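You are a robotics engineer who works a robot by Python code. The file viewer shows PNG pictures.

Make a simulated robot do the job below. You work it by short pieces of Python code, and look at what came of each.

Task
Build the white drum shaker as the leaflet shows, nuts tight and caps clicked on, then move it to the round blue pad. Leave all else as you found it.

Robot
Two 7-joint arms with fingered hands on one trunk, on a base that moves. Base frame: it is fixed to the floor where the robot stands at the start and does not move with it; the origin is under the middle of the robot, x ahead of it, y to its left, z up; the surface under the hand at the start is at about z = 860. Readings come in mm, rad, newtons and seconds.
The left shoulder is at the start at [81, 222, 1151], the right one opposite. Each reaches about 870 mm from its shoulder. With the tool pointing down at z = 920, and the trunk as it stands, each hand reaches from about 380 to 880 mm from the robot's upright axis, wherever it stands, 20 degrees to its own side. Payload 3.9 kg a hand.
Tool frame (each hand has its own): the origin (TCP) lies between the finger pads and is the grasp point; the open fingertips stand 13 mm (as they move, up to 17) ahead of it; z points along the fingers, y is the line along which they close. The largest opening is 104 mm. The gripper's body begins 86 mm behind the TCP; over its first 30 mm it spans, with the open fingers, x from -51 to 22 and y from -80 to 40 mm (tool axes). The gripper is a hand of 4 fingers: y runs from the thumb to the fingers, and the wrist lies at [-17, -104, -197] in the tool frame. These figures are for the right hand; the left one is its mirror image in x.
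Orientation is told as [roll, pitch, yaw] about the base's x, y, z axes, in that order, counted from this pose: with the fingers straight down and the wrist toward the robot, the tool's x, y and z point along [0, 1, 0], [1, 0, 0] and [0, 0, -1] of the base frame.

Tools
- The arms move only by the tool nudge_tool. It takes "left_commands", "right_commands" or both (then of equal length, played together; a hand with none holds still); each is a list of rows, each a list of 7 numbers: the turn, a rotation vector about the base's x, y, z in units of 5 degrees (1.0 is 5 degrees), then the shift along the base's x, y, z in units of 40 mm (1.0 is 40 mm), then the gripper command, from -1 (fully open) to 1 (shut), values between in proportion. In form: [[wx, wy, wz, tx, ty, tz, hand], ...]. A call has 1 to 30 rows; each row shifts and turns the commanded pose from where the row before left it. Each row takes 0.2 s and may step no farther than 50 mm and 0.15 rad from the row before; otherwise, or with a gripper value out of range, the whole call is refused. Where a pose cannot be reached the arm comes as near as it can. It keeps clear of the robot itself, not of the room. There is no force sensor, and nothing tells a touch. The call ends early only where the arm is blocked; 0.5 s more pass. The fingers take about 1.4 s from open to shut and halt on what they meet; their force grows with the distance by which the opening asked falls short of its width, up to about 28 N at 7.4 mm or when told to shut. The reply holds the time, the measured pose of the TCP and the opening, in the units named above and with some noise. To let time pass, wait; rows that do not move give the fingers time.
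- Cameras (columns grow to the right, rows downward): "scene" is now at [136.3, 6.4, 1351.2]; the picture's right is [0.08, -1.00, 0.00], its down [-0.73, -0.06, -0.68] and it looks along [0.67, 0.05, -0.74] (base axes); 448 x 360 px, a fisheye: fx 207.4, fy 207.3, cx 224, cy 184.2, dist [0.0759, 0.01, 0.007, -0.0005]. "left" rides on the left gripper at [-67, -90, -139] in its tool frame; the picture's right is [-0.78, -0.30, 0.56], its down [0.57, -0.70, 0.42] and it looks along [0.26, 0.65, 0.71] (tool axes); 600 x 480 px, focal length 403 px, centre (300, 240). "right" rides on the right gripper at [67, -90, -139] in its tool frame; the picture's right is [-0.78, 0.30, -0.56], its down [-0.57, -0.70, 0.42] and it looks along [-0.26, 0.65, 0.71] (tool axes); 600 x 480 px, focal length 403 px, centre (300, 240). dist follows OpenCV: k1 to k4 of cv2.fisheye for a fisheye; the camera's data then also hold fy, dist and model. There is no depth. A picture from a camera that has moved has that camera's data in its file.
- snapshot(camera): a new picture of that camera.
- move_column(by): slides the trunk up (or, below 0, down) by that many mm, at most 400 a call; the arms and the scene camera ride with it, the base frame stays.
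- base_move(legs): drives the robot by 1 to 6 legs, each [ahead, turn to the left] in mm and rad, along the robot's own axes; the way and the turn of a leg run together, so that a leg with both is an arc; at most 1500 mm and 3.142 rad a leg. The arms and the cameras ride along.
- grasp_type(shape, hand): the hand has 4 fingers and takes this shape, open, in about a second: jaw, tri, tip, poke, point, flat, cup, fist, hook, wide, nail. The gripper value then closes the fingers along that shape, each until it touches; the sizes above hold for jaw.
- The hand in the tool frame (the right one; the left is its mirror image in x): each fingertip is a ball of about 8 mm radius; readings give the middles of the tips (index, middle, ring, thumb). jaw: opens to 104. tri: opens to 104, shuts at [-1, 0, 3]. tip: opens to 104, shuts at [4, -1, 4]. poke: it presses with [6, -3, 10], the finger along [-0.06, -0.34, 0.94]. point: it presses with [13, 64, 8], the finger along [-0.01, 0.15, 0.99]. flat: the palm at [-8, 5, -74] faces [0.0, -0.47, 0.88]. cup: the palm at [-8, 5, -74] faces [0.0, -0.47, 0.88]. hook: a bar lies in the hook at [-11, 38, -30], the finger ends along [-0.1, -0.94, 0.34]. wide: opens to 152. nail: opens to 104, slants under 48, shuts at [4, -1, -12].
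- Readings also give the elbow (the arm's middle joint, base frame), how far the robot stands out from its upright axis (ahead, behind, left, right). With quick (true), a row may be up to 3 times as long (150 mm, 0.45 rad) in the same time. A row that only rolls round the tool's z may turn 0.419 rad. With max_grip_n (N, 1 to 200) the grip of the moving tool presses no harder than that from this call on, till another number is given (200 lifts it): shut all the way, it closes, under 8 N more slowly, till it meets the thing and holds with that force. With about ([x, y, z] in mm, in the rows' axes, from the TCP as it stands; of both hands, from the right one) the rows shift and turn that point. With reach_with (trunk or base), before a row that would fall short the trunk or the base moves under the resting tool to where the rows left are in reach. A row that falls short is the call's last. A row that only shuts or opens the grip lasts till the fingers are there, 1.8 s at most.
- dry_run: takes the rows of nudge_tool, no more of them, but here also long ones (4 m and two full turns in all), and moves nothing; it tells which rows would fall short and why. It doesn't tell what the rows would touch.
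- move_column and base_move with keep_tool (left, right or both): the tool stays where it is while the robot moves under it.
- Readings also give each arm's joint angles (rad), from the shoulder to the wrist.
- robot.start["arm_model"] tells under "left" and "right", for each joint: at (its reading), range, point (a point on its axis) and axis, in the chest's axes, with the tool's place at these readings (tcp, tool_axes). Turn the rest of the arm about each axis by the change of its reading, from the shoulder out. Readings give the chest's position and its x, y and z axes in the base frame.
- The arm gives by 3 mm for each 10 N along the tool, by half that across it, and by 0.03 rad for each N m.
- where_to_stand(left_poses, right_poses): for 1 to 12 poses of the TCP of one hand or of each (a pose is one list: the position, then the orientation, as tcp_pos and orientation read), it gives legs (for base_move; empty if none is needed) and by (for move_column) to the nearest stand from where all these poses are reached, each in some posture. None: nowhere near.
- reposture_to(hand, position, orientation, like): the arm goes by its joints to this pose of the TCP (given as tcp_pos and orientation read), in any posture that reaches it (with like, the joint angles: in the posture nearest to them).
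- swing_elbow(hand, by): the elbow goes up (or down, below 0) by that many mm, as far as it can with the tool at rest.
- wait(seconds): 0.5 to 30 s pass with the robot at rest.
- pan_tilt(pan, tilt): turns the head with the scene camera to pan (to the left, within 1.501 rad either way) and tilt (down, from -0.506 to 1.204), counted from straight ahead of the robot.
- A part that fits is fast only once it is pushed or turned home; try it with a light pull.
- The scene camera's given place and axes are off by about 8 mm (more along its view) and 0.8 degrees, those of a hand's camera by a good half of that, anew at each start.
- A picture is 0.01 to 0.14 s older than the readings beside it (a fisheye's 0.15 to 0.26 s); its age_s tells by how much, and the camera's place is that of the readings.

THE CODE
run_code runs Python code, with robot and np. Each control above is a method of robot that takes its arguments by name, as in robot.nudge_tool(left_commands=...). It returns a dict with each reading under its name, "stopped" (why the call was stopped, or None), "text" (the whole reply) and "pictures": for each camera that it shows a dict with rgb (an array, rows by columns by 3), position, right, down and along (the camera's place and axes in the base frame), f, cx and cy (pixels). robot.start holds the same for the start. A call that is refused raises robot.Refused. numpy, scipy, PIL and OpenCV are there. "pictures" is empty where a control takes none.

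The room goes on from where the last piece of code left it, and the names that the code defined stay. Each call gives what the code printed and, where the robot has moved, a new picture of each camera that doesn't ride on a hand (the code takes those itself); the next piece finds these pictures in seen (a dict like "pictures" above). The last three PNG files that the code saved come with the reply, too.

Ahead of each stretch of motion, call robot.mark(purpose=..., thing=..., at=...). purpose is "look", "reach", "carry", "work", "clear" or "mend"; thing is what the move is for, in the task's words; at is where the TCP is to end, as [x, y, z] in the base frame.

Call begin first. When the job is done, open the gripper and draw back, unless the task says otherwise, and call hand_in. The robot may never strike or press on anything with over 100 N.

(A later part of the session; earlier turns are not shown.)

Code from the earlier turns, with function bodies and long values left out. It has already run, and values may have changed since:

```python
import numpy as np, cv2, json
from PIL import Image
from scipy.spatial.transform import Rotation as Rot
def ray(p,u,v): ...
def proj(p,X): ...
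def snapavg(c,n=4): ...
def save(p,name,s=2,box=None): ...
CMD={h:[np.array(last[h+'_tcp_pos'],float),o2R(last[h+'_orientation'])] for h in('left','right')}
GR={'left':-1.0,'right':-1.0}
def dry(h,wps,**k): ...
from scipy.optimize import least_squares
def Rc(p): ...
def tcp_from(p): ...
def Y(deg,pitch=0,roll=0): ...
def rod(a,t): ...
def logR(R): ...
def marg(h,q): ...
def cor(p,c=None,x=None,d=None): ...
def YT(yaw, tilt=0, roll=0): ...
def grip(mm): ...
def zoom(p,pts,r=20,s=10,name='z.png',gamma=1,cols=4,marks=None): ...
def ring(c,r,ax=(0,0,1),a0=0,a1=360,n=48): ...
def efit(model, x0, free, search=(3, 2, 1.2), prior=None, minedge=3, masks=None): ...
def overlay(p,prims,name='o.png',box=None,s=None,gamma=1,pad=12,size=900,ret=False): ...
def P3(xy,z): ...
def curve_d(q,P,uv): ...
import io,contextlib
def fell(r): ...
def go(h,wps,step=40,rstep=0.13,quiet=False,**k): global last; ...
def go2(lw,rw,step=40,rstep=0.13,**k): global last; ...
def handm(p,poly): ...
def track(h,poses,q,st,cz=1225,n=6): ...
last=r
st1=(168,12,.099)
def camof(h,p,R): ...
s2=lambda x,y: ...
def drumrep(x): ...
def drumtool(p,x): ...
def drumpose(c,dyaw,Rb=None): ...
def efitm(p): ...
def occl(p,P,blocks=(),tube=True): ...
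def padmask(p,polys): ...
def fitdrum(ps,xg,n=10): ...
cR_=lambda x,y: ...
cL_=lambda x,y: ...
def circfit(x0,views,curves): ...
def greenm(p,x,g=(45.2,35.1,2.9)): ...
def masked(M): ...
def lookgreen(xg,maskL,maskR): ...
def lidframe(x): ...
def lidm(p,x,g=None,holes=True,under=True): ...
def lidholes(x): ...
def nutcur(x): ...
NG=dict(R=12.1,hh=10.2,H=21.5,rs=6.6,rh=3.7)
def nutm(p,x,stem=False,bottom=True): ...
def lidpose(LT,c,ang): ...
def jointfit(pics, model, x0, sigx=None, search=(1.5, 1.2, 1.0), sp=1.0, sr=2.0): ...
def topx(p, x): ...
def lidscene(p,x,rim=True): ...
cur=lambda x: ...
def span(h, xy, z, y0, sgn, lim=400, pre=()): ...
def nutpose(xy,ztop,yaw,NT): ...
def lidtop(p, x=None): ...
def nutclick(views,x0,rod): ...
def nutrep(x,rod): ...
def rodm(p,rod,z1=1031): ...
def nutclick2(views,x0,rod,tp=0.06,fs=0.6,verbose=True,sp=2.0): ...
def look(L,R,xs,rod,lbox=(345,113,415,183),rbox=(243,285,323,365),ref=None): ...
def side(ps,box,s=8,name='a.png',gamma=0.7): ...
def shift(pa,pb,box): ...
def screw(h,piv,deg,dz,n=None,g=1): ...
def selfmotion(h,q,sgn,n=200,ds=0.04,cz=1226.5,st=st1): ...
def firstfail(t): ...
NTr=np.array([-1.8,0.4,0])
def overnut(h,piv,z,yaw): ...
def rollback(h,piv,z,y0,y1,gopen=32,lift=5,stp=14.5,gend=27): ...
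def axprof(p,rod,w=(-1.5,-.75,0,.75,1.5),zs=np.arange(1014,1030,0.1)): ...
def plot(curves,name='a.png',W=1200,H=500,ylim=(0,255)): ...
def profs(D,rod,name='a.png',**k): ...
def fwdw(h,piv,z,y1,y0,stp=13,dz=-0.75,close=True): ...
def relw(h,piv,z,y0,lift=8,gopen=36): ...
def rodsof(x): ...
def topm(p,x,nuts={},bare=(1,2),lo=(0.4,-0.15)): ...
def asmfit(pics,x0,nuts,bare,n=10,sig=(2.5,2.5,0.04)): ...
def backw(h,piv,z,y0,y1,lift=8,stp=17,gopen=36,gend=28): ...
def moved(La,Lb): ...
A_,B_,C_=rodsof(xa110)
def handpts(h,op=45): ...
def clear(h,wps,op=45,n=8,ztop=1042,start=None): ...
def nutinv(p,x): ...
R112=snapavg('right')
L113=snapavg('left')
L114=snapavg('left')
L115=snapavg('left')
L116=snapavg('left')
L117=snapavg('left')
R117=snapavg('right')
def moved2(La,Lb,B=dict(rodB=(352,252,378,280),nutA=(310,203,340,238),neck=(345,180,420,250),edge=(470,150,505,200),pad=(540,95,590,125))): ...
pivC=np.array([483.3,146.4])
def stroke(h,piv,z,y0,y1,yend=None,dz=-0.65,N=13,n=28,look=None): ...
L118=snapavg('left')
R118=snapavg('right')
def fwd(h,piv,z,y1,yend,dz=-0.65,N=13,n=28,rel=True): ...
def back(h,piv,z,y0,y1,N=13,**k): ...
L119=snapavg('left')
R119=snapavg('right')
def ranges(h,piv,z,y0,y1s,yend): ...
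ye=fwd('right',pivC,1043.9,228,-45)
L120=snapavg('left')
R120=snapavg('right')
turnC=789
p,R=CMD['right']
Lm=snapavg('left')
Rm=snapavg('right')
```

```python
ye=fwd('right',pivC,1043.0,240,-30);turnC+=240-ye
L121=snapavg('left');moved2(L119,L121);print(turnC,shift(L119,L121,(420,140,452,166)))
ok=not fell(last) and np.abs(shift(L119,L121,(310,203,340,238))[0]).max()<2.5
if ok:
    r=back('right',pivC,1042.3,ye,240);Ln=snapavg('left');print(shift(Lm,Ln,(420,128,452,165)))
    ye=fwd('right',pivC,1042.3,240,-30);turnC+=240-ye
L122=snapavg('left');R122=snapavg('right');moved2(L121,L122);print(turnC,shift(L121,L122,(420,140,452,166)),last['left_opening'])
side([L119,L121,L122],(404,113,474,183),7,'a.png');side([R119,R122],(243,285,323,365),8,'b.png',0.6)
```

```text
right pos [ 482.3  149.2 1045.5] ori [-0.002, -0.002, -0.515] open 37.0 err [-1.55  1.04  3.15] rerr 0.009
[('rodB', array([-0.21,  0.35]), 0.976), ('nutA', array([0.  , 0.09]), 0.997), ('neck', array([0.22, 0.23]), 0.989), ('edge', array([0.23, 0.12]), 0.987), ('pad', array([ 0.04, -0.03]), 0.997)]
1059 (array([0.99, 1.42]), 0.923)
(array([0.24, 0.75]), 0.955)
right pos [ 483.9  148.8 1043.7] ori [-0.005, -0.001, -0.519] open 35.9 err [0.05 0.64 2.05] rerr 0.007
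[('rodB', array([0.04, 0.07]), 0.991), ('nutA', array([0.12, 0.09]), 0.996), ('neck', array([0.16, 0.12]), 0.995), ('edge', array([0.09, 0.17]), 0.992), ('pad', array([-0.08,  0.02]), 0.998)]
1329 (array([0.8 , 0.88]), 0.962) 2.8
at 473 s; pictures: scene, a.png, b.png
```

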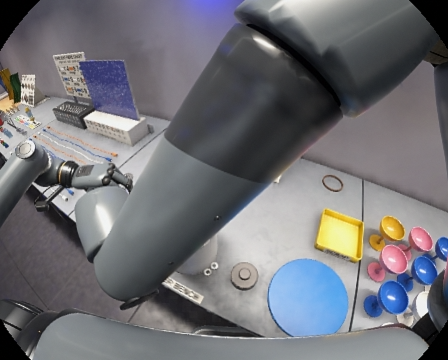

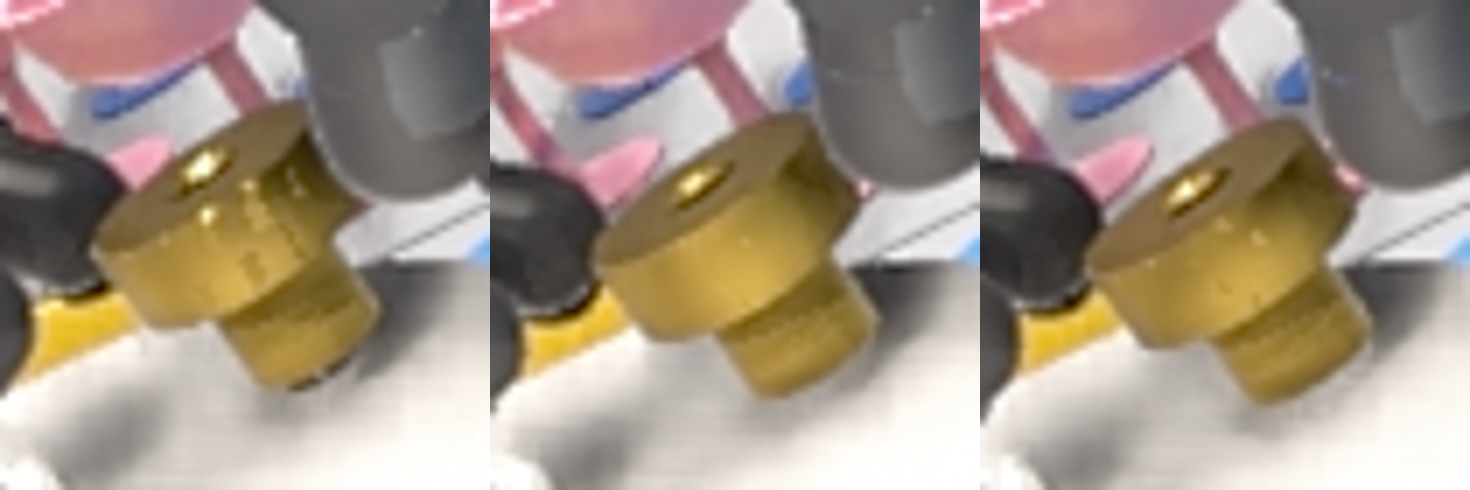

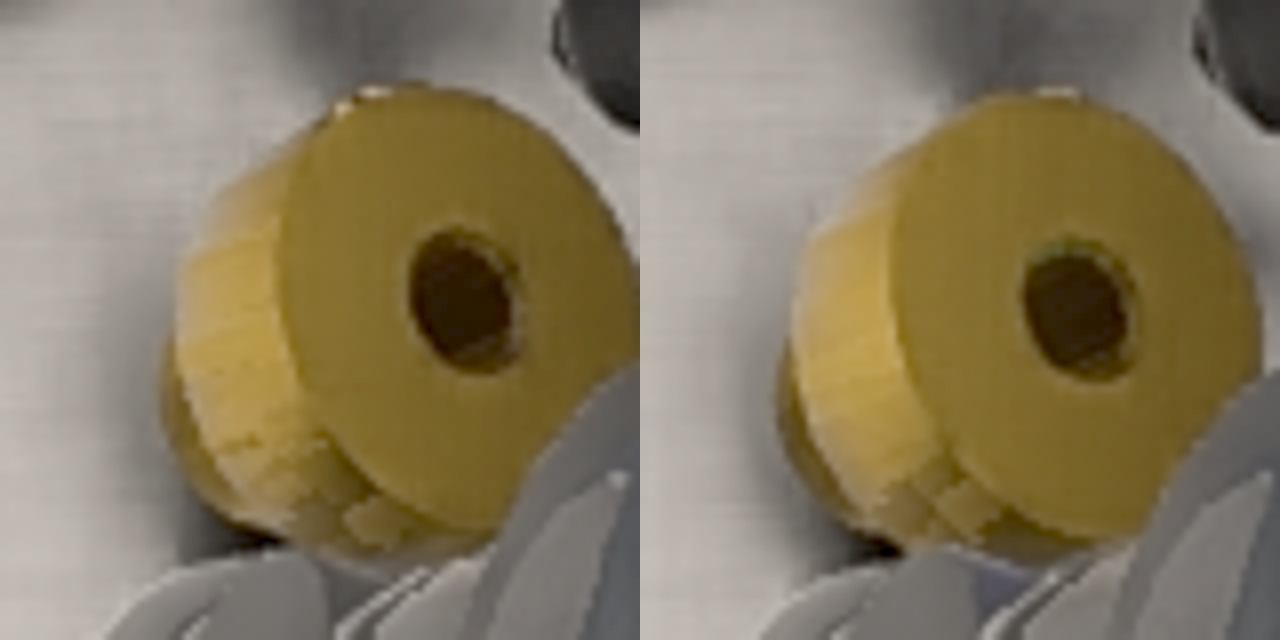

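```python
print(last['left_fingertips'])
side([L113,L114,L119,L121,L122],(270,276,355,374),4,'a.png',0.7);side([L114,L122],(257,276,359,374),7,'b.png',0.7)
print(shift(L114,L122,(315,300,342,355)))
```

```text
[[-7.5, 8.0, 4.8], [11.2, 10.0, 4.6], [29.9, -5.2, -64.2], [1.5, -12.1, 2.6]]
(array([-0.65,  1.02]), 0.977)
at 473 s; pictures: a.png, b.png
```

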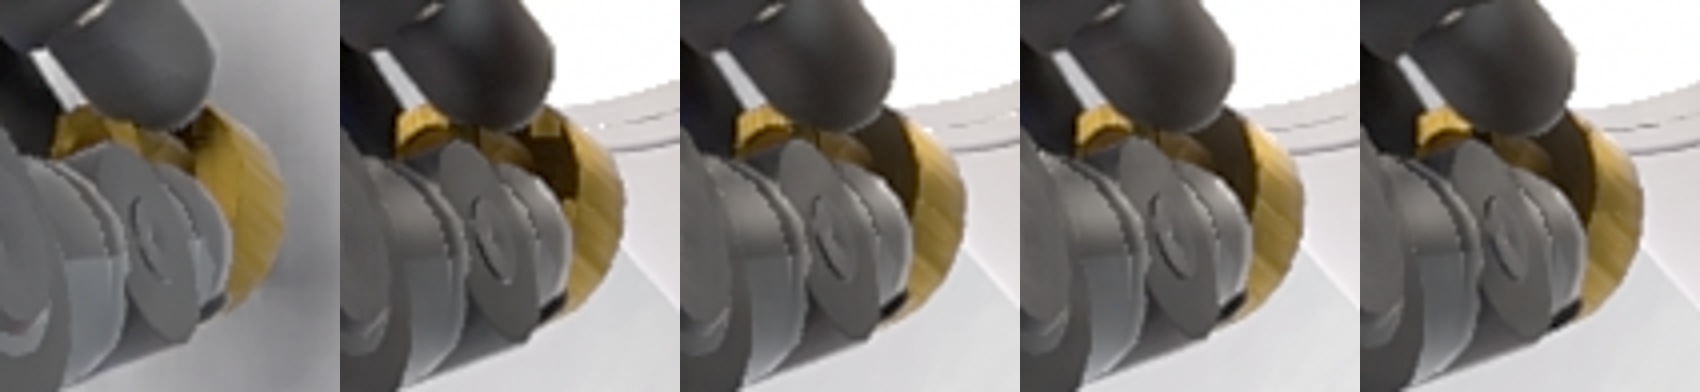

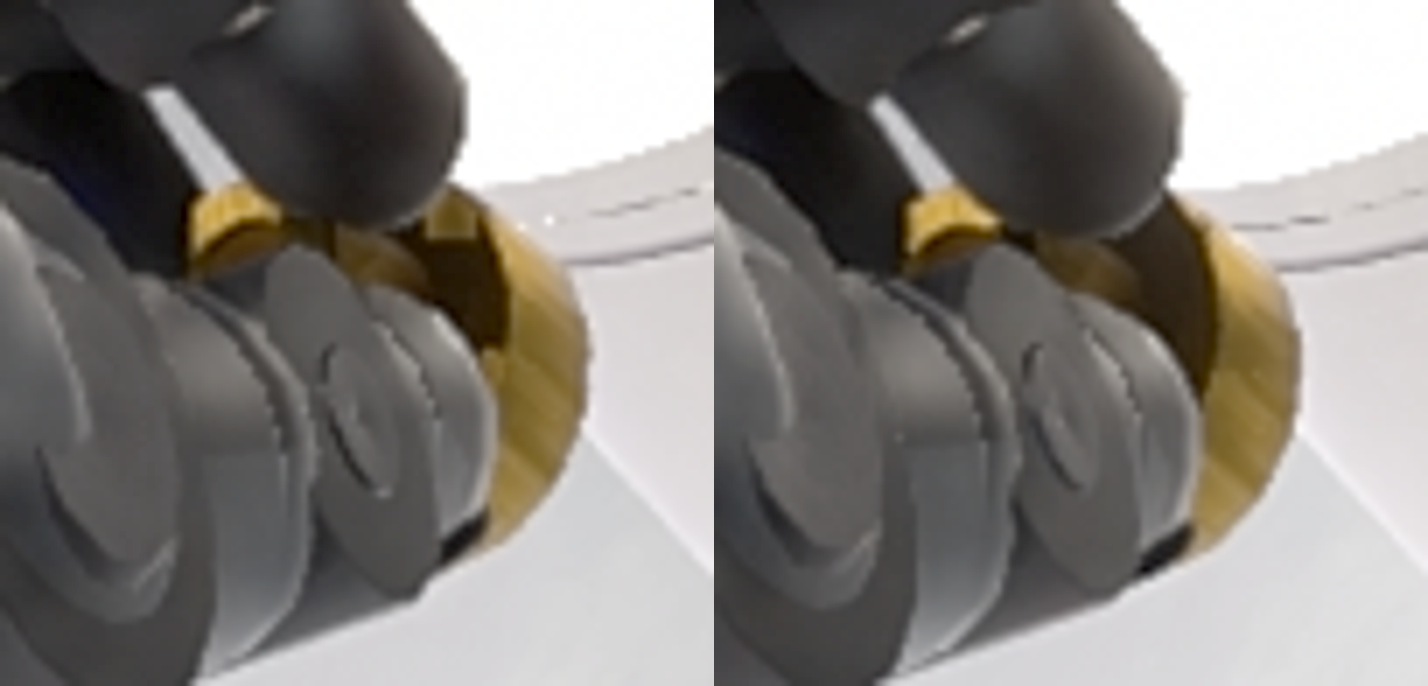

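```python
import time
def frameZ(phi,el,rho):
    z=np.array([np.cos(np.radians(el))*np.cos(np.radians(phi)),np.cos(np.radians(el))*np.sin(np.radians(phi)),np.sin(np.radians(el))])
    f=np.cross([0,0,1.],z);f/=np.linalg.norm(f);u=np.cross(z,f)   # f: level, ahead when phi=-90 ; u: up
    y=f*np.cos(np.radians(rho))+u*np.sin(np.radians(rho));return np.c_[np.cross(y,z),y,z]
def facing(RL,rel):
    y=rod(RL[:,2],np.radians(rel))@RL[:,1];z=-RL[:,2];return np.c_[np.cross(y,z),y,z]
qL=np.array(last['left_joint angles']);qR=np.array(last['right_joint angles']);print(qL,qR)
NL=np.array([1.8,-0.5,22.5]);res=[];t0=time.time()
for X in (np.array([690,220,1010.]),np.array([680,270,1080.])):
  for phi in (-115,-90,-65):
    for el in (-20,0,20,40):
      for rho in (-45,-15,15,45):
        RL=frameZ(phi,el,rho);pL=X-RL@NL
        tl=track('left',[tuple(CMD['left']),(pL,RL)],qL,st1,cz=1226)
        if tl is None or tl[0]>2:continue
        for rel in (40,-40,180):
            RR=facing(RL,rel);pRr=X-RR@NTr;yw=np.degrees(np.arctan2(*(0.8*RR[:,2]+0.6*RR[:,1])[1::-1]))
            tr=track('right',[tuple(CMD['right']),(P3([540,100],1090),Y(30)),(pRr-70*RR[:,2],RR),(pRr,RR)],qR,st1,cz=1226,n=5)
            if tr is None or tr[0]>2:continue
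            res.append((round(min(marg('left',tl[2][-1]),marg('right',tr[2][-1])),2),X.tolist(),phi,el,rho,rel,round(np.degrees(np.linalg.norm(logR(RL@CMD['left'][1].T)))),round(np.degrees(np.arccos(-RR[2,2]))),tl[2][-1].round(1).tolist(),tr[2][-1].round(1).tolist()))
print(time.time()-t0,len(res))
for x in sorted(res,key=lambda t:-t[0])[:25]:print(x)
```

```text
[-0.32  1.31  0.41  2.08  2.5  -1.23 -1.2 ] [ 2.58  0.27 -1.74  2.18  1.96 -1.25  2.75]
14.164970397949219 0
at 473 s; pictures: none, as the robot has not moved
```

```python
X=np.array([690,220,1010.])
for phi,el,rho in ((-90,0,0),(-90,-20,0),(-65,0,-15),(-90,20,15)):
    RL=frameZ(phi,el,rho);pL=X-RL@NL;tl=track('left',[tuple(CMD['left']),(pL,RL)],qL,st1,cz=1226)
    print(phi,el,rho,RL.round(2).tolist(),tl and (tl[0],tl[1],tl[2][-1]),firstfail(dry('left',[(pL,RL)])))
    for rel in (40,-40,180):
        RR=facing(RL,rel);pRr=X-RR@NTr
        w=[(CMD['right'][0]+[0,0,40],Y(-30)),(P3([560,100],1090),Y(30)),(pRr-70*RR[:,2],RR),(pRr,RR)]
        print('   ',rel,RR[:,1].round(2),firstfail(dry('right',w)))
```

```text
-90 0 0 [[0.0, 1.0, 0.0], [0.0, 0.0, -1.0], [-1.0, 0.0, 0.0]] (np.float64(0.054908063591288525), np.float64(0.28969498670790994), array([ 0.1 ,  1.  , -0.22,  1.75,  2.55, -0.72,  0.02])) None
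    40 [0.77 0.   0.64] None
    -40 [ 0.77  0.   -0.64] None
    180 [-1. -0.  0.] None
-90 -20 0 [[-0.0, 1.0, 0.0], [0.34, 0.0, -0.94], [-0.94, 0.0, -0.34]] (np.float64(0.018446935406876194), np.float64(0.3465909063688928), array([ 0.25,  1.34, -0.41,  1.95,  2.42, -0.5 ,  0.16])) None
    40 [ 0.77 -0.22  0.6 ] None
    -40 [ 0.77  0.22 -0.6 ] None
    180 [-1. -0.  0.] None
-65 0 -15 [[-0.23, 0.88, 0.42], [-0.11, 0.41, -0.91], [-0.97, -0.26, 0.0]] (np.float64(0.08007151333340289), np.float64(0.2273067093668053), array([-0.02,  1.34, -0.35,  2.17,  2.64,  0.06,  0.32])) None
    40 [0.82 0.38 0.42] None
    -40 [ 0.52  0.24 -0.82] None
    180 [-0.88 -0.41  0.26] (12, '(row 12: joint 6 at its end (1 is at the shoulder); short by 20.0 mm a')
-90 20 15 [[0.26, 0.97, 0.0], [-0.33, 0.09, -0.94], [-0.91, 0.24, 0.34]] (np.float64(0.15456152113095573), np.float64(0.21872237311295173), array([ 0.08,  0.54, -0.03,  1.48,  2.63, -1.05, -0.28])) None
    40 [0.57 0.28 0.77] None
    -40 [ 0.91 -0.14 -0.4 ] None
    180 [-0.97 -0.09 -0.24] None
at 473 s; pictures: scene
```

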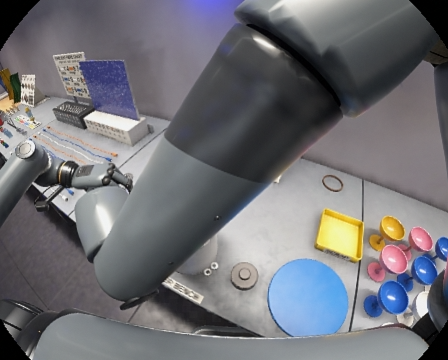

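```python
XH=np.array([685,240,1060.]);RLh=frameZ(-90,10,0);RRh=facing(RLh,180);pLh=XH-RLh@NL;pRh=XH-RRh@NTr
print(RLh.round(2),RRh.round(2),pLh,pRh)
pr=CMD['right'][0]
lw=[(P3([620,320],1075),YT(-82,60)),(pLh,RLh)]
rw=[(pr+[0,0,40],Y(-30),grip(36),14),(P3([540,110],1100),Y(45),grip(45)),(P3([620,110],1105),YT(120,0,0)),(P3([670,140],1100),rod([1,0,0],np.radians(35))@Y(170)),(pRh-55*RRh[:,2],RRh)]
on=[(pRh,RRh),(pRh-40*RRh[:,2],RRh),(P3([600,220],1100),rod([1,0,0],np.radians(30))@Y(190)),(P3(B_,1075),Y(198)),(P3(B_,1044),Y(198))]
print(firstfail(dry('left',lw)),firstfail(dry('right',rw+on)),clear('left',lw,op=8),clear('right',rw+on))
print(go2(lw,rw,step=150,rstep=0.4,dry=True))
print(proj(camof('right',pRh-55*RRh[:,2],RRh),[XH]),proj(camof('left',pLh,RLh),[pRh-55*RRh[:,2],pRh]))
```

```text
[[ 0.    1.    0.  ]
 [-0.17  0.   -0.98]
 [-0.98  0.    0.17]] [[-0.   -1.   -0.  ]
 [-0.17 -0.    0.98]
 [-0.98  0.   -0.17]] [ 685.5   262.47 1057.87] [ 685.4   239.69 1058.23]
None None [42, 68] [-7, 30, 47, 49, 23, 15, 16, 17, 21, -10]
every row is in reach
left fingertips at the last pose, as now bent (base frame): [[690.0, 262.0, 1066.0], [693.0, 259.0, 1049.0], [679.0, 322.0, 1018.0], [671.0, 261.0, 1058.0]]
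right fingertips at the last pose, as now bent (base frame): [[659.0, 189.0, 1061.0], [660.0, 191.0, 1081.0], [692.0, 138.0, 1110.0], [712.0, 190.0, 1070.0]]
[[245.13 349.26]] [[365.98 356.75]
 [314.25 330.89]]
at 473 s; pictures: scene
```

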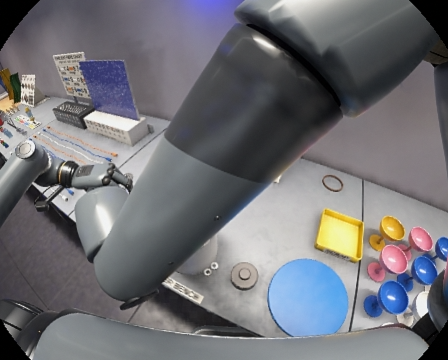

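```python
XH=np.array([685,240,1068.]);pLh=XH-RLh@NL;pRh=XH-RRh@NTr
lw=[(P3([620,320],1078),YT(-82,60),1,14),(pLh,RLh,1,12)]
rw=[(pr+[0,0,40],Y(-30),grip(36),14),(P3([540,110],1100),Y(45),grip(45)),(P3([620,110],1105),Y(120)),(P3([670,135],1105),rod([1,0,0],np.radians(35))@Y(170)),(pRh-55*RRh[:,2],RRh)]
robot.mark(purpose='mend',thing='dropped brass thumb nut',at=[float(v) for v in pRh])
r=go2(lw,rw,rstep=0.145,max_grip_n=10)
L123=snapavg('left');R123=snapavg('right');S123=snapavg('scene')
save(L123,'a.png',1.5);save(R123,'b.png',1.5);print(r['left_fingertips'],r['right_joint angles'])
```

```text
left pos [ 684.3  265.  1066.1] ori [-1.743, -0.004, 0.0] open 2.7 err [-1.2   2.53  0.23] rerr 0.005
right pos [ 685.2  186.6 1079.2] ori [-1.405, 0.007, -3.137] open 44.3 err [-0.2   1.08  3.42] rerr 0.012
[[-7.5, 8.0, 4.8], [11.2, 10.0, 4.6], [29.9, -5.2, -64.2], [-0.7, -11.7, 3.4]] [1.398, 0.654, -1.679, 1.222, 0.094, 1.274, -0.325]
at 482 s; pictures: scene, a.png, b.png
```

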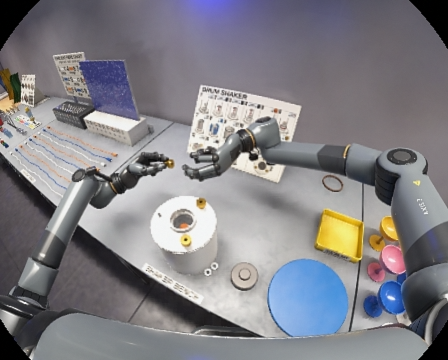

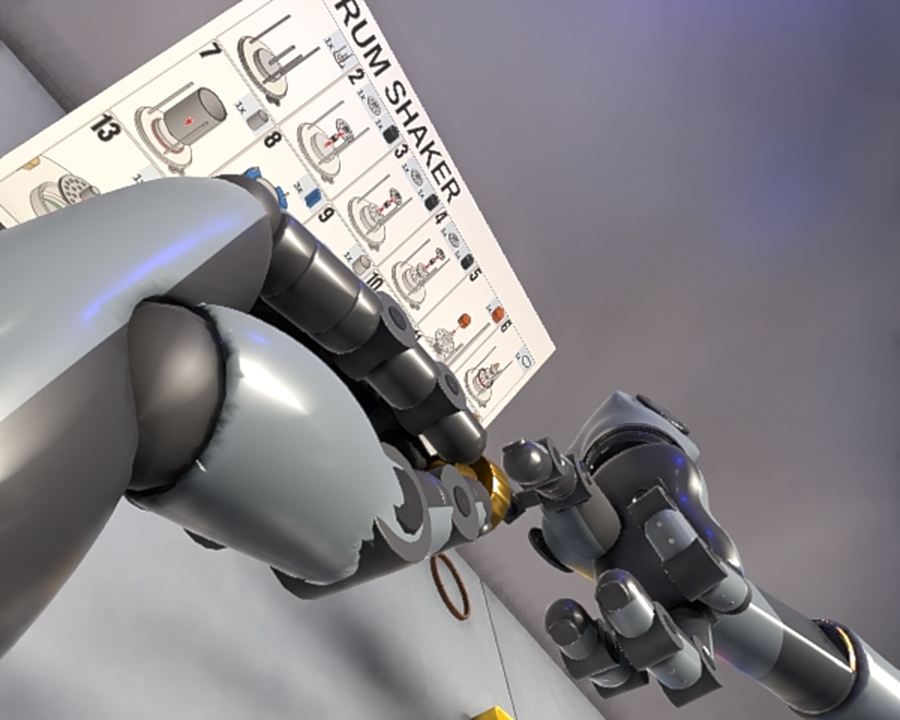

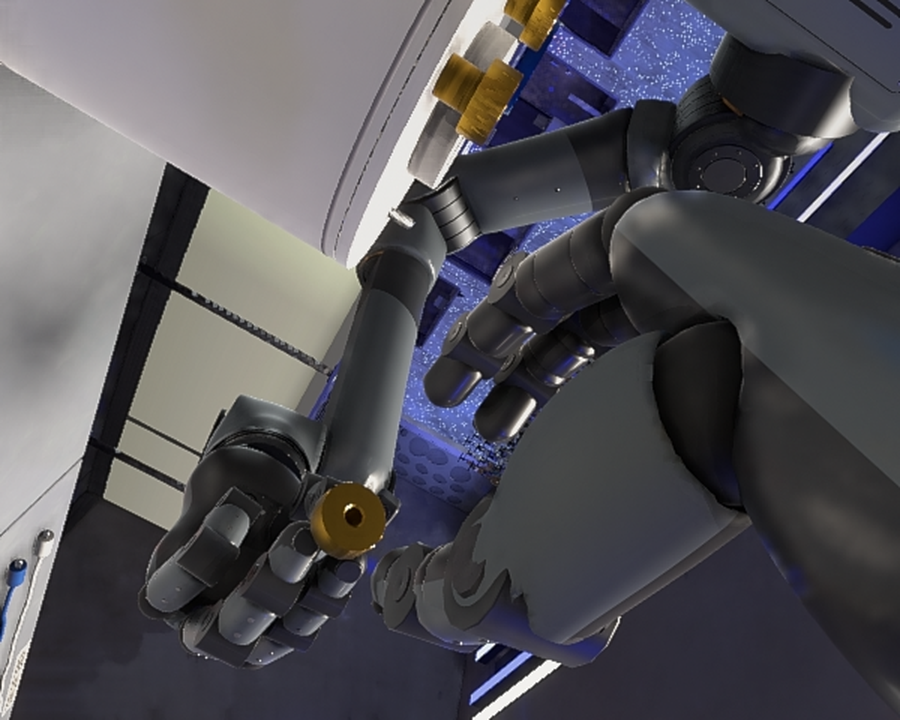

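```python
cR=zoom(R123,[(233,347)],r=36,s=12,name='a.png',gamma=0.6)
cL=zoom(L123,[(312,330)],r=36,s=12,name='b.png',gamma=0.6)
save(R123,'c.png',7,box=(260,0,390,135))
```

```text
a.png [(197, 311)] tile 864
b.png [(276, 294)] tile 864
at 482 s; pictures: a.png, b.png, c.png
```

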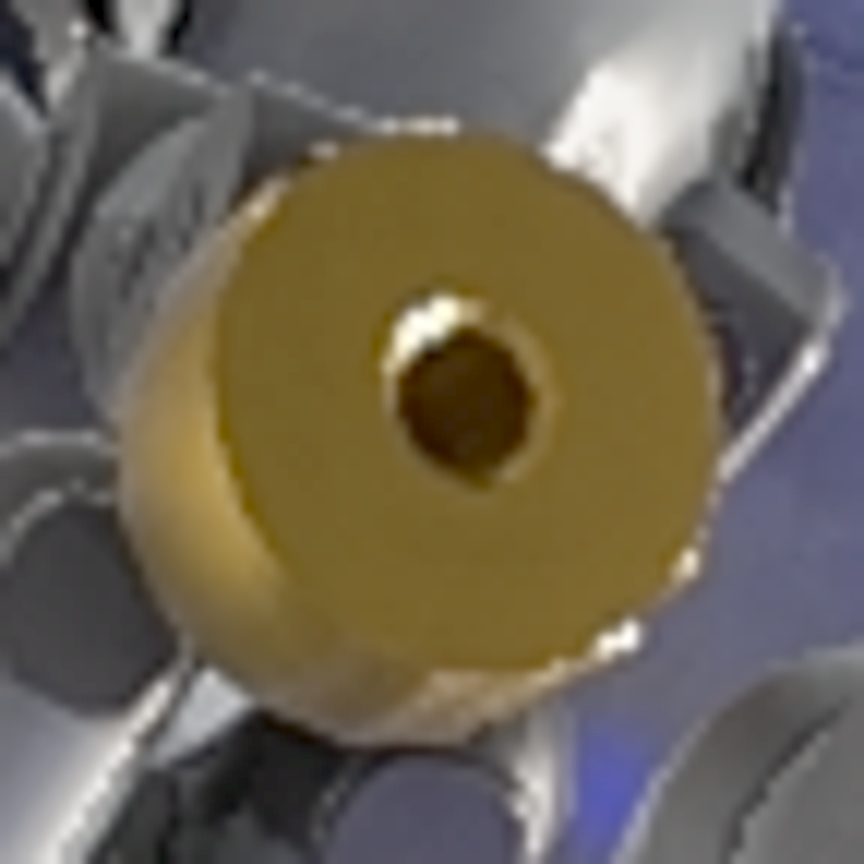

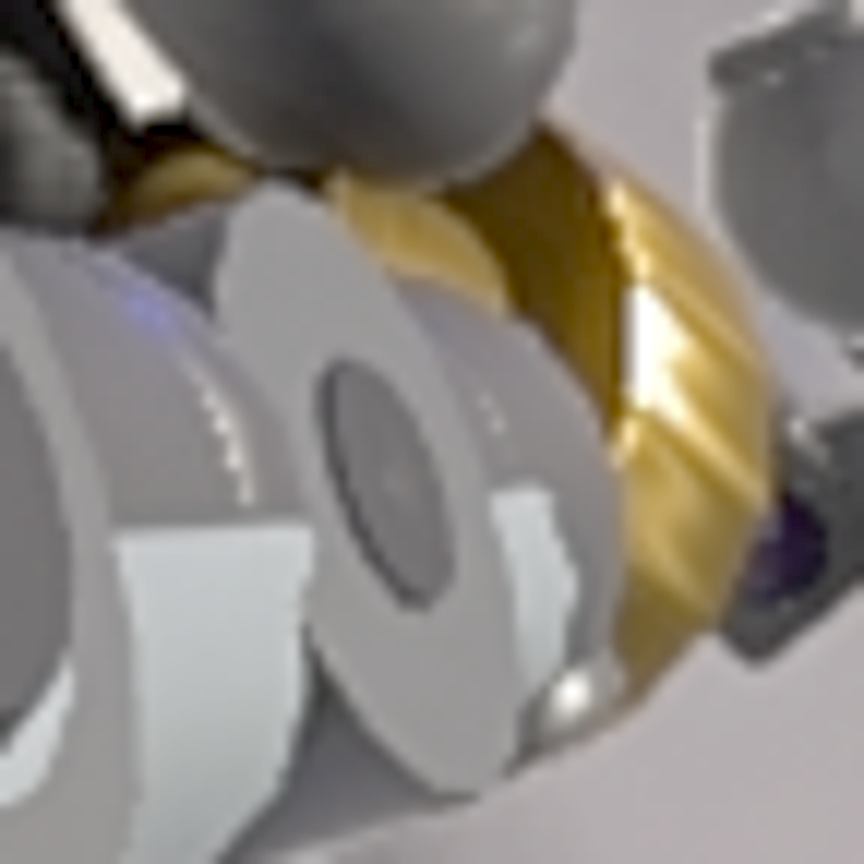

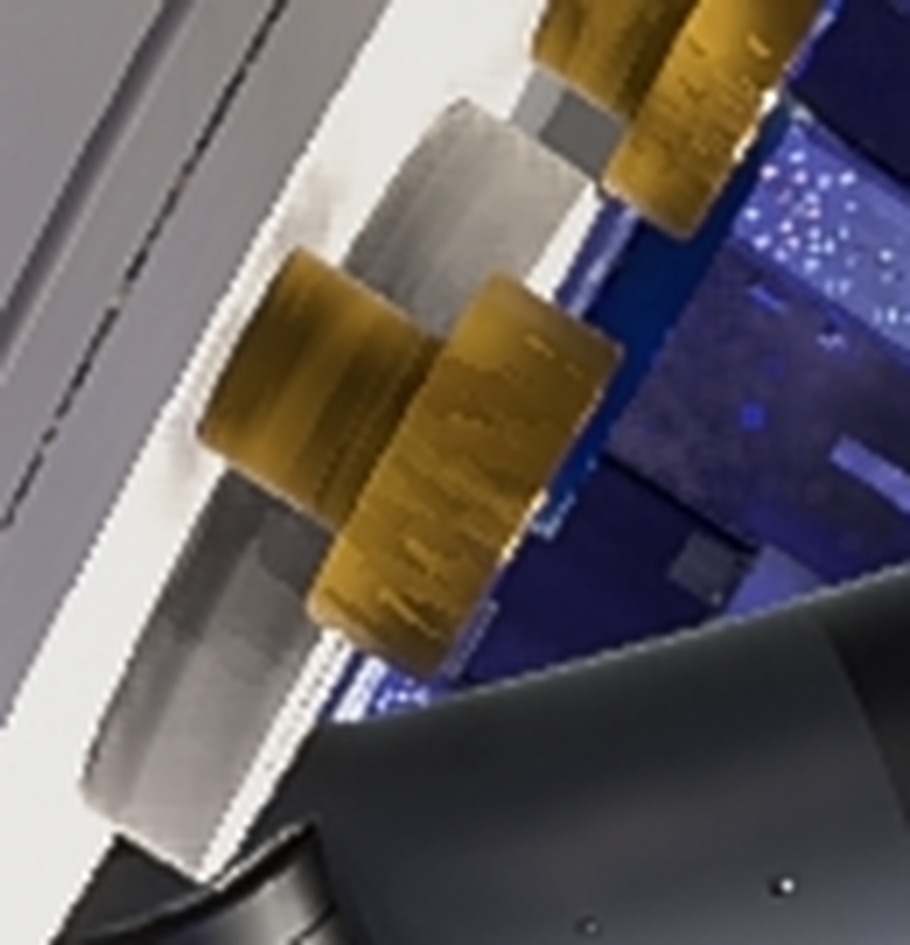

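```python
def nutfree(views,t0,a0,sp=0.7):
    e1=np.cross(a0,[0.3,0.5,0.8]);e1/=np.linalg.norm(e1);e2=np.cross(a0,e1)
    def pars(y):a=a0+y[3]*e1+y[4]*e2;return y[:3],a/np.linalg.norm(a)
    def f(y):
        t,a=pars(y);b=t-NG['hh']*a;r=[]
        for i,(p,conv,d) in enumerate(views):
            q=cor(p,d=np.r_[y[5+3*i:8+3*i],0,0,0])
            C=dict(ot=lambda:ring(t,NG['R']-.2,a,n=720)[0],ob=lambda:ring(b,NG['R']-.2,a,n=720)[0],sj=lambda:ring(b,NG['rs'],a,n=360)[0],sb=lambda:ring(t-NG['H']*a,NG['rs'],a,n=360)[0])
            for k,L in d.items():
                if k=='hc':r+=list(1.5*(proj(q,t[None])[0]-conv(*L)))
                else:c=C[k]();r+=[curve_d(q,c,conv(*xy)) for xy in L]
        return np.r_[r,y[5:]/sp*0.4]
    s=least_squares(f,np.r_[t0,0,0,np.zeros(3*len(views))],x_scale=[1,1,1,.03,.03]+[1]*3*len(views),loss='soft_l1',f_scale=0.6);y=s.x
    for i,(p,_,_) in enumerate(views):p['dp']=np.r_[y[5+3*i:8+3*i],0,0,0]
    print('res',s.fun.round(1));return pars(y)
vR=dict(hc=(466,398),ot=[(218,350),(245,230),(330,160),(440,132),(560,172),(665,265),(718,400),(700,540),(610,645),(480,668),(350,625),(250,500)],ob=[(120,480),(160,600),(250,700),(400,747),(150,345)])
vL=dict(ob=[(545,125),(600,190),(625,300),(620,420)],ot=[(740,290),(775,400),(765,520),(720,620),(630,710)],sj=[(445,205),(500,280)])
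tN,aN=nutfree([(R123,cR,vR),(L123,cL,vL)],XH,RLh[:,2])
print(tN,aN,np.degrees(np.arccos(aN@RLh[:,2])),R123['dp'],L123['dp'])
for p_ in (R123,L123):
    q=dict(p_);t,Q=tcp_from(p_);t=t+Rc(p_)@p_['dp'][:3];print(p_['cam'],t,Q.T@(tN-t),Q.T@aN)
def ringsm(p,t,a):return [(p,*ring(t,NG['R'],a,n=40)),(p,*ring(t-NG['hh']*a,NG['R'],a,n=40)),(p,*ring(t,3.5,a,n=16)),(p,*ring(t-NG['H']*a,NG['rs'],a,n=24))]
Image.fromarray(np.hstack([overlay(R123,ringsm(R123,tN,aN),box=(197,311,269,383),s=9,gamma=0.6,ret=True),overlay(L123,ringsm(L123,tN,aN),box=(276,294,348,366),s=9,gamma=0.6,ret=True)])).save('a.png')
```

```text
res [ 1.  -0.2  0.   0.9  0.1  0.2 -0.2  0.2  0.3  0.2  0.2 -0.3  0.2 -0.1
 -0.1 -0.2 -0.1  0.2 -0.7  0.3  0.5  0.9 -0.  -0.  -0.2 -0.5 -0.5  0.2
 -1.5  0.1 -0.3 -0.3  0.1  0.3 -0.3  0.1]
[ 685.37  238.4  1067.19] [-0.1  -0.99  0.14] 6.190866012589214 [-0.58 -0.46  0.19  0.    0.    0.  ] [ 0.58 -0.46  0.19  0.    0.    0.  ]
right [ 685.07  186.3  1080.12] [ 4.17 -0.29 53.51] [ 0.03  0.1  -0.99]
left [ 685.64  265.11 1066.59] [ 3.94 -0.26 26.42] [ 0.03 -0.1   0.99]
at 482 s; pictures: a.png
```

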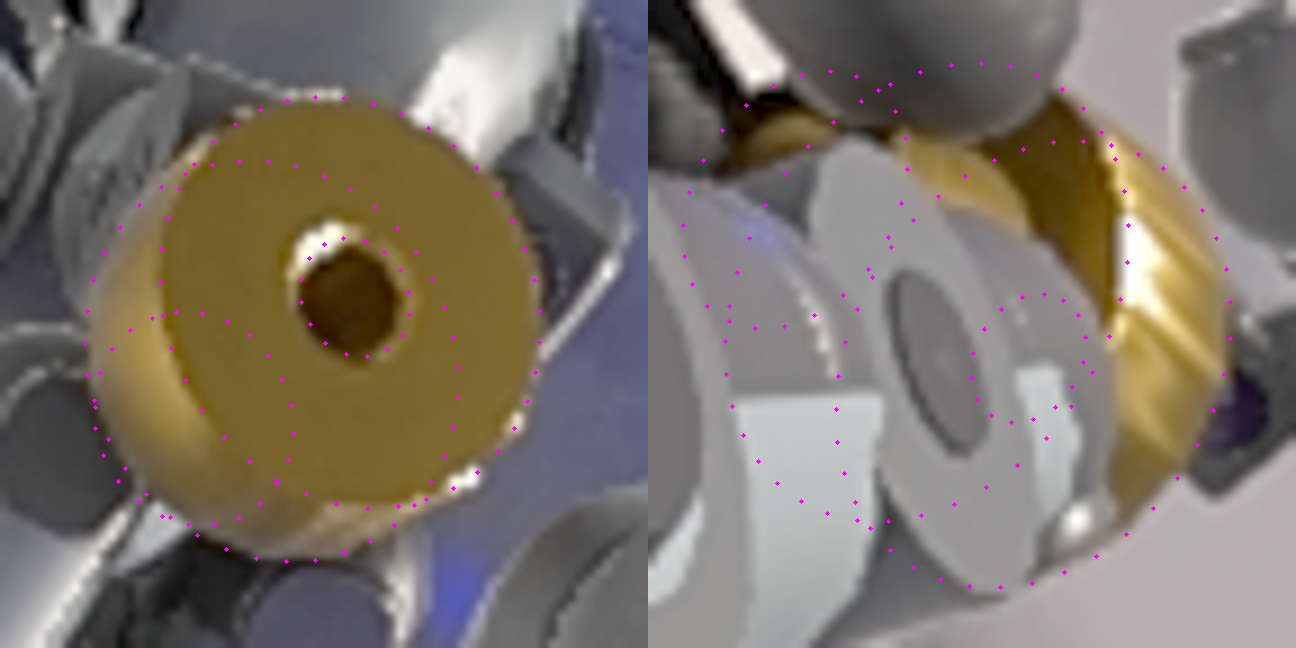

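```python
tL,QL=tcp_from(L123);tL=tL+Rc(L123)@L123['dp'][:3];tR,QR=tcp_from(R123);tR=tR+Rc(R123)@R123['dp'][:3]
cp=np.array(cor(L123)['position']);d=tN-cp;s=(23.0-(QL.T@(cp-tL))[2])/(QL.T@d)[2];tN2=cp+s*d;print(tN2,QL.T@(tN2-tL),QR.T@(tN2-tR))
D=Rot.from_rotvec(np.cross(QR[:,2],-aN)*0.85).as_matrix()
Rn=D@CMD['right'][1];tgt=tN2-(D@QR)@np.array([-1.8,0.4,-0.3]);pn=CMD['right'][0]+(tgt-tR)
print(pn,np.degrees(np.linalg.norm(logR(D))))
r=go('right',[(pn-25*Rn[:,2],Rn,grip(42),16),(pn-2*Rn[:,2],Rn,grip(38),8)],max_grip_n=10)
L124=snapavg('left');R124=snapavg('right');S124=snapavg('scene',8)
cR=zoom(R124,[(290,322)],r=50,s=9,name='a.png',gamma=0.6)
cL=zoom(L124,[(320,330)],r=60,s=7,name='b.png',gamma=0.6)
zoom(S124,[(172,163)],r=22,s=20,name='c.png',gamma=0.8);print(r['right_fingertips'])
```

```text
[ 683.44  242.02 1068.04] [ 2.48 -2.18 23.  ] [ 2.73  1.62 56.95]
[ 684.21  241.25 1061.88] 5.15256364792044
right pos [ 682.6  240.2 1064.4] ori [-1.423, 0.022, 3.059] open 38.4 err [-1.44  0.92  2.22] rerr 0.010
a.png [(240, 272)] tile 900
b.png [(260, 270)] tile 840
c.png [(150, 141)] tile 880
[[9.2, 27.3, 3.3], [-10.8, 27.3, 3.3], [-30.5, -7.0, -53.7], [0.1, -26.7, 2.4]]
at 483 s; pictures: scene, a.png, b.png, c.png
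```

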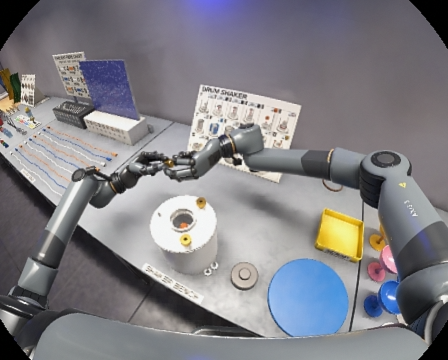

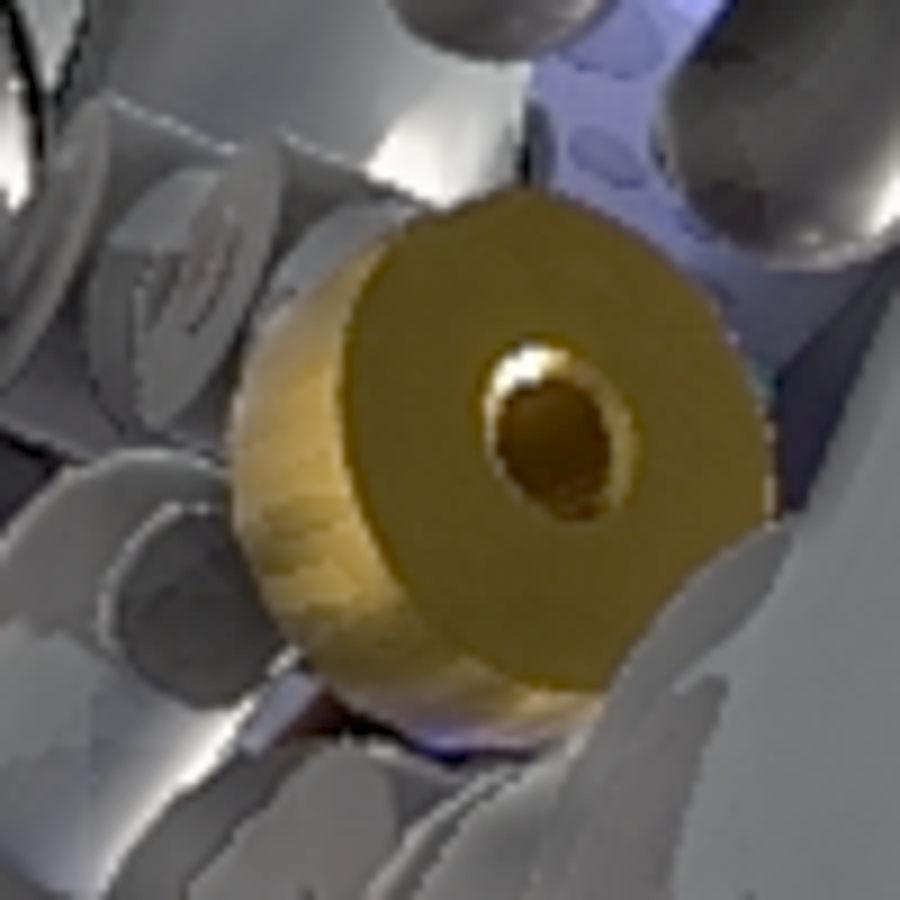

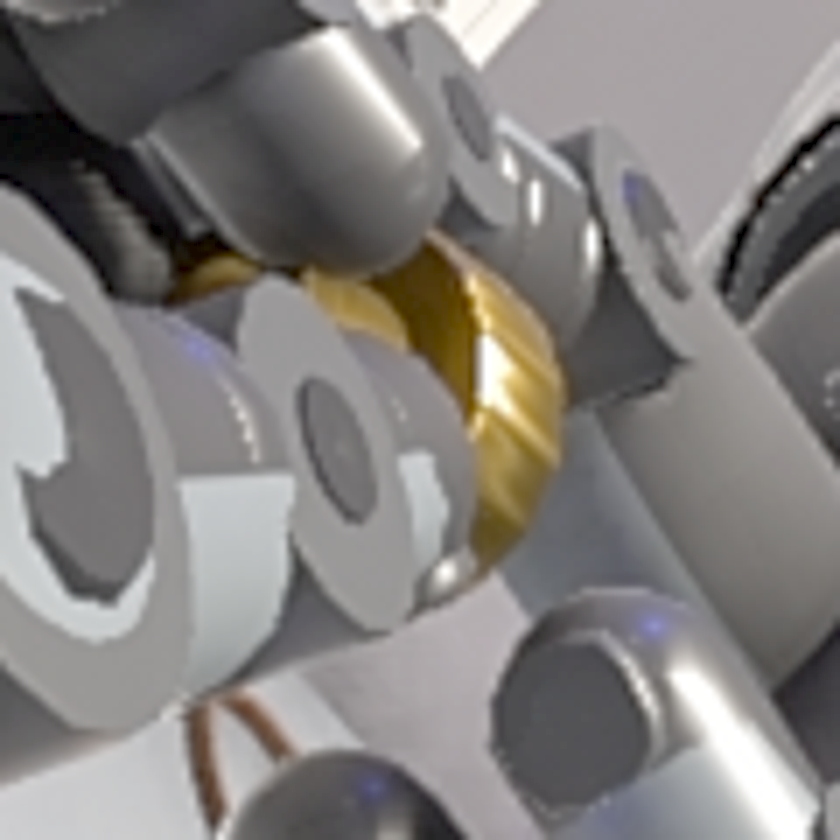

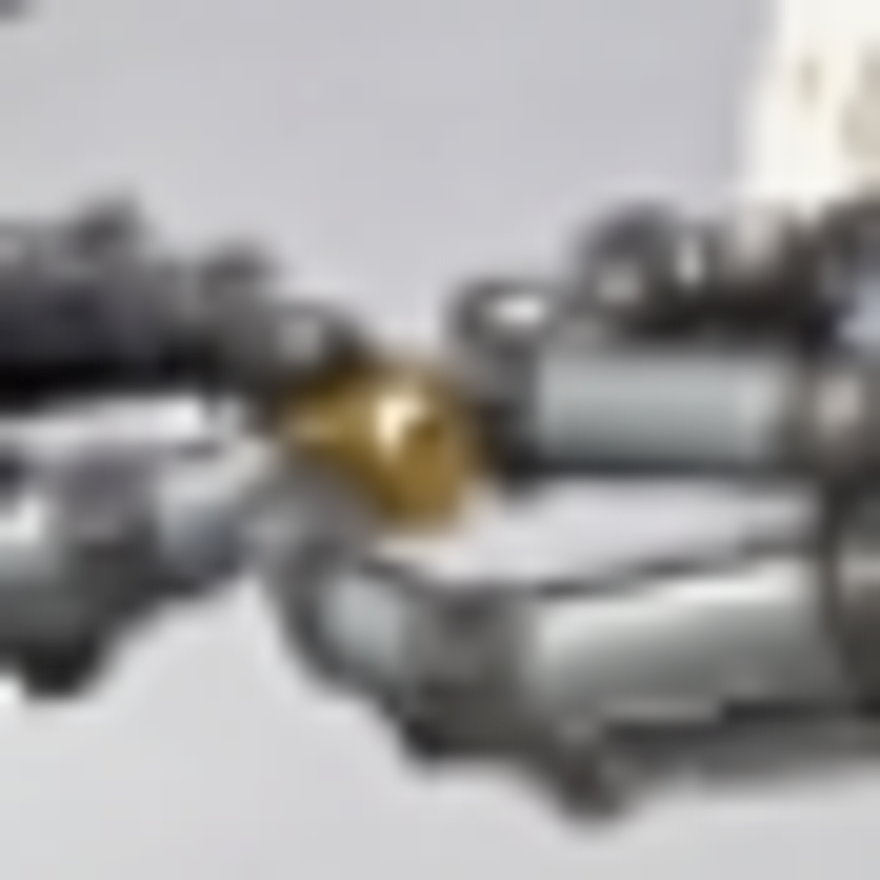

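```python
def intool(p,uv,z0=0):
    p['dp']=np.zeros(6);t,Q=tcp_from(p);q=cor(p);d=ray(q,*uv);o=np.array(q['position']);s=(z0-(Q.T@(o-t))[2])/(Q.T@d)[2];X0=o+s*d
    def model(x):
        a=Q@np.array([x[3],x[4],-1.]);a/=np.linalg.norm(a);c=t+Q@x[:3];b=c-NG['hh']*a;o_=[]
        for P,T,far in ((*ring(c,NG['R']-.15,a,n=70),None),(*ring(b,NG['R']-.15,a,n=70),True)):
            if far:k=((o-P)*(P-b)).sum(1)>0;P=P[k];T=T[k]
            o_.append((p,P,T))
        return o_
    with contextlib.redirect_stdout(io.StringIO()):x=efit(model,np.r_[Q.T@(X0-t),0,0],[0,1,2,3,4],search=(2,1.5,1.0))
    return x.round(2),model(x)
TH=[[(318,335),(330,322),(600,200),(600,480),(240,480),(245,365),(275,345),(305,348)]]
for n,p_,uv in (('R124',R124,(302.2,320)),('R112',R112,(298,320)),('R119',R119,(301,322.5)),('R122',R122,(297.5,324))):
    handm(p_,TH);x,M=intool(p_,uv);print(n,x)
r=go('right',[(pn-0.5*Rn[:,2],Rn,grip(30)),(pn-0.5*Rn[:,2],Rn,1)],max_grip_n=10)
L125=snapavg('left');R125=snapavg('right');print(r['right_fingertips'],r['left_fingertips'],r['left_opening'])
side([R124,R125],(243,280,333,365),8,'a.png',0.6);side([L124,L125],(270,270,380,380),6,'b.png',0.6)
```

```text
Traceback (most recent call last):
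  File "code275", line 13, in <module>
    handm(p_,TH);x,M=intool(p_,uv);print(n,x)
                     ~~~~~~^^^^^^^
  File "code275", line 9, in intool
    with contextlib.redirect_stdout(io.StringIO()):x=efit(model,np.r_[Q.T@(X0-t),0,0],[0,1,2,3,4],search=(2,1.5,1.0))
                                                     ~~~~^^^^^^^^^^^^^^^^^^^^^^^^^^^^^^^^^^^^^^^^^^^^^^^^^^^^^^^^^^^^
  File "code26", line 47, in efit
    s_=least_squares(f,x[free],loss='cauchy',f_scale=0.4);x[free]=s_.x
  File "code26", line 44, in f
    r=[(((proj(q,P)-e)*nn).sum(1))[ok] for (p,P,T),(q,e,nn,ok) in zip(model(z),E)]
          ~~~~~~~~~^~
ValueError: operands could not be broadcast together with shapes (31,2) (33,2)
at 483 s; pictures: none, as the robot has not moved
```

```python
def intool(p,uv,z0=0):
    p['dp']=np.zeros(6);t,Q=tcp_from(p);q=cor(p);d=ray(q,*uv);o=np.array(q['position']);s=(z0-(Q.T@(o-t))[2])/(Q.T@d)[2];X0=o+s*d
    azc=np.arctan2(*(Q.T@(o-X0))[1::-1]);th=np.linspace(0,2*np.pi,80,endpoint=False);th2=azc+np.linspace(-1.35,1.35,34)
    def model(x):
        a=np.array([x[3],x[4],-1.]);a/=np.linalg.norm(a);e1=np.array([1.,0,0])-a*a[0];e1/=np.linalg.norm(e1);e2=np.cross(e1,a);o_=[]
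        for c,u in((x[:3],th),(x[:3]-NG['hh']*a,th2)):
            P=c+(NG['R']-.15)*(np.outer(np.cos(u),e1)+np.outer(np.sin(u),e2));T=np.outer(-np.sin(u),e1)+np.outer(np.cos(u),e2)
            o_.append((p,t+P@Q.T,T@Q.T))
        return o_
    with contextlib.redirect_stdout(io.StringIO()):x=efit(model,np.r_[Q.T@(X0-t),0,0],[0,1,2,3,4],search=(2,1.5,1.0))
    return x.round(2),model(x)
T=[]
for n,p_,uv in (('R124',R124,(302.2,320)),('R112',R112,(298,320)),('R119',R119,(301,322.5)),('R122',R122,(297.5,324))):
    handm(p_,TH);x,M=intool(p_,uv);print(n,x);T.append(overlay(p_,M,box=(255,285,335,365),s=5,gamma=0.6,ret=True))
Image.fromarray(np.hstack(T)).save('a.png')
```

```text
R124 [-0.54 -1.26 -1.29 -0.01 -0.04]
R112 [ 0.58 -1.21  0.32 -0.01 -0.  ]
R119 [-1.34 -1.64 -0.11 -0.01 -0.  ]
R122 [-0.78 -1.93  1.46  0.   -0.01]
at 483 s; pictures: a.png
```

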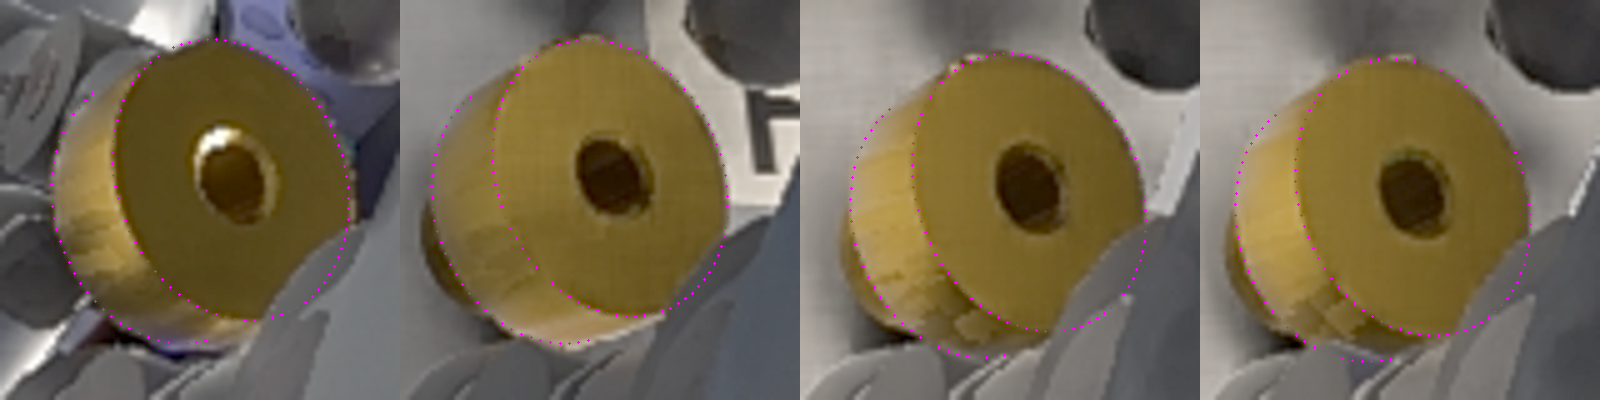

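```python
p,R=CMD['right'];p2=p+R@np.array([0.4,-0.5,0.0])
r=go('right',[(p2,R,grip(30)),(p2,R,1)],max_grip_n=10)
L125=snapavg('left');R125=snapavg('right');print(r['right_fingertips'],r['left_fingertips'],r['left_opening'])
side([R124,R125],(243,280,333,365),8,'a.png',0.6);side([L124,L125],(270,270,380,380),6,'b.png',0.6)
```

```text
right pos [ 683.2  238.7 1064.5] ori [-1.426, 0.023, 3.064] open 17.6 err [-1.34 -0.47  2.71] rerr 0.015
[[7.8, 14.9, 4.2], [-10.9, 14.6, 6.2], [-30.5, -7.0, -53.7], [0.2, -21.8, 2.1]] [[-6.7, 7.8, 3.5], [11.2, 10.0, 4.6], [29.9, -5.2, -64.2], [0.1, -10.1, 2.0]] 3.2
at 485 s; pictures: scene, a.png, b.png
```

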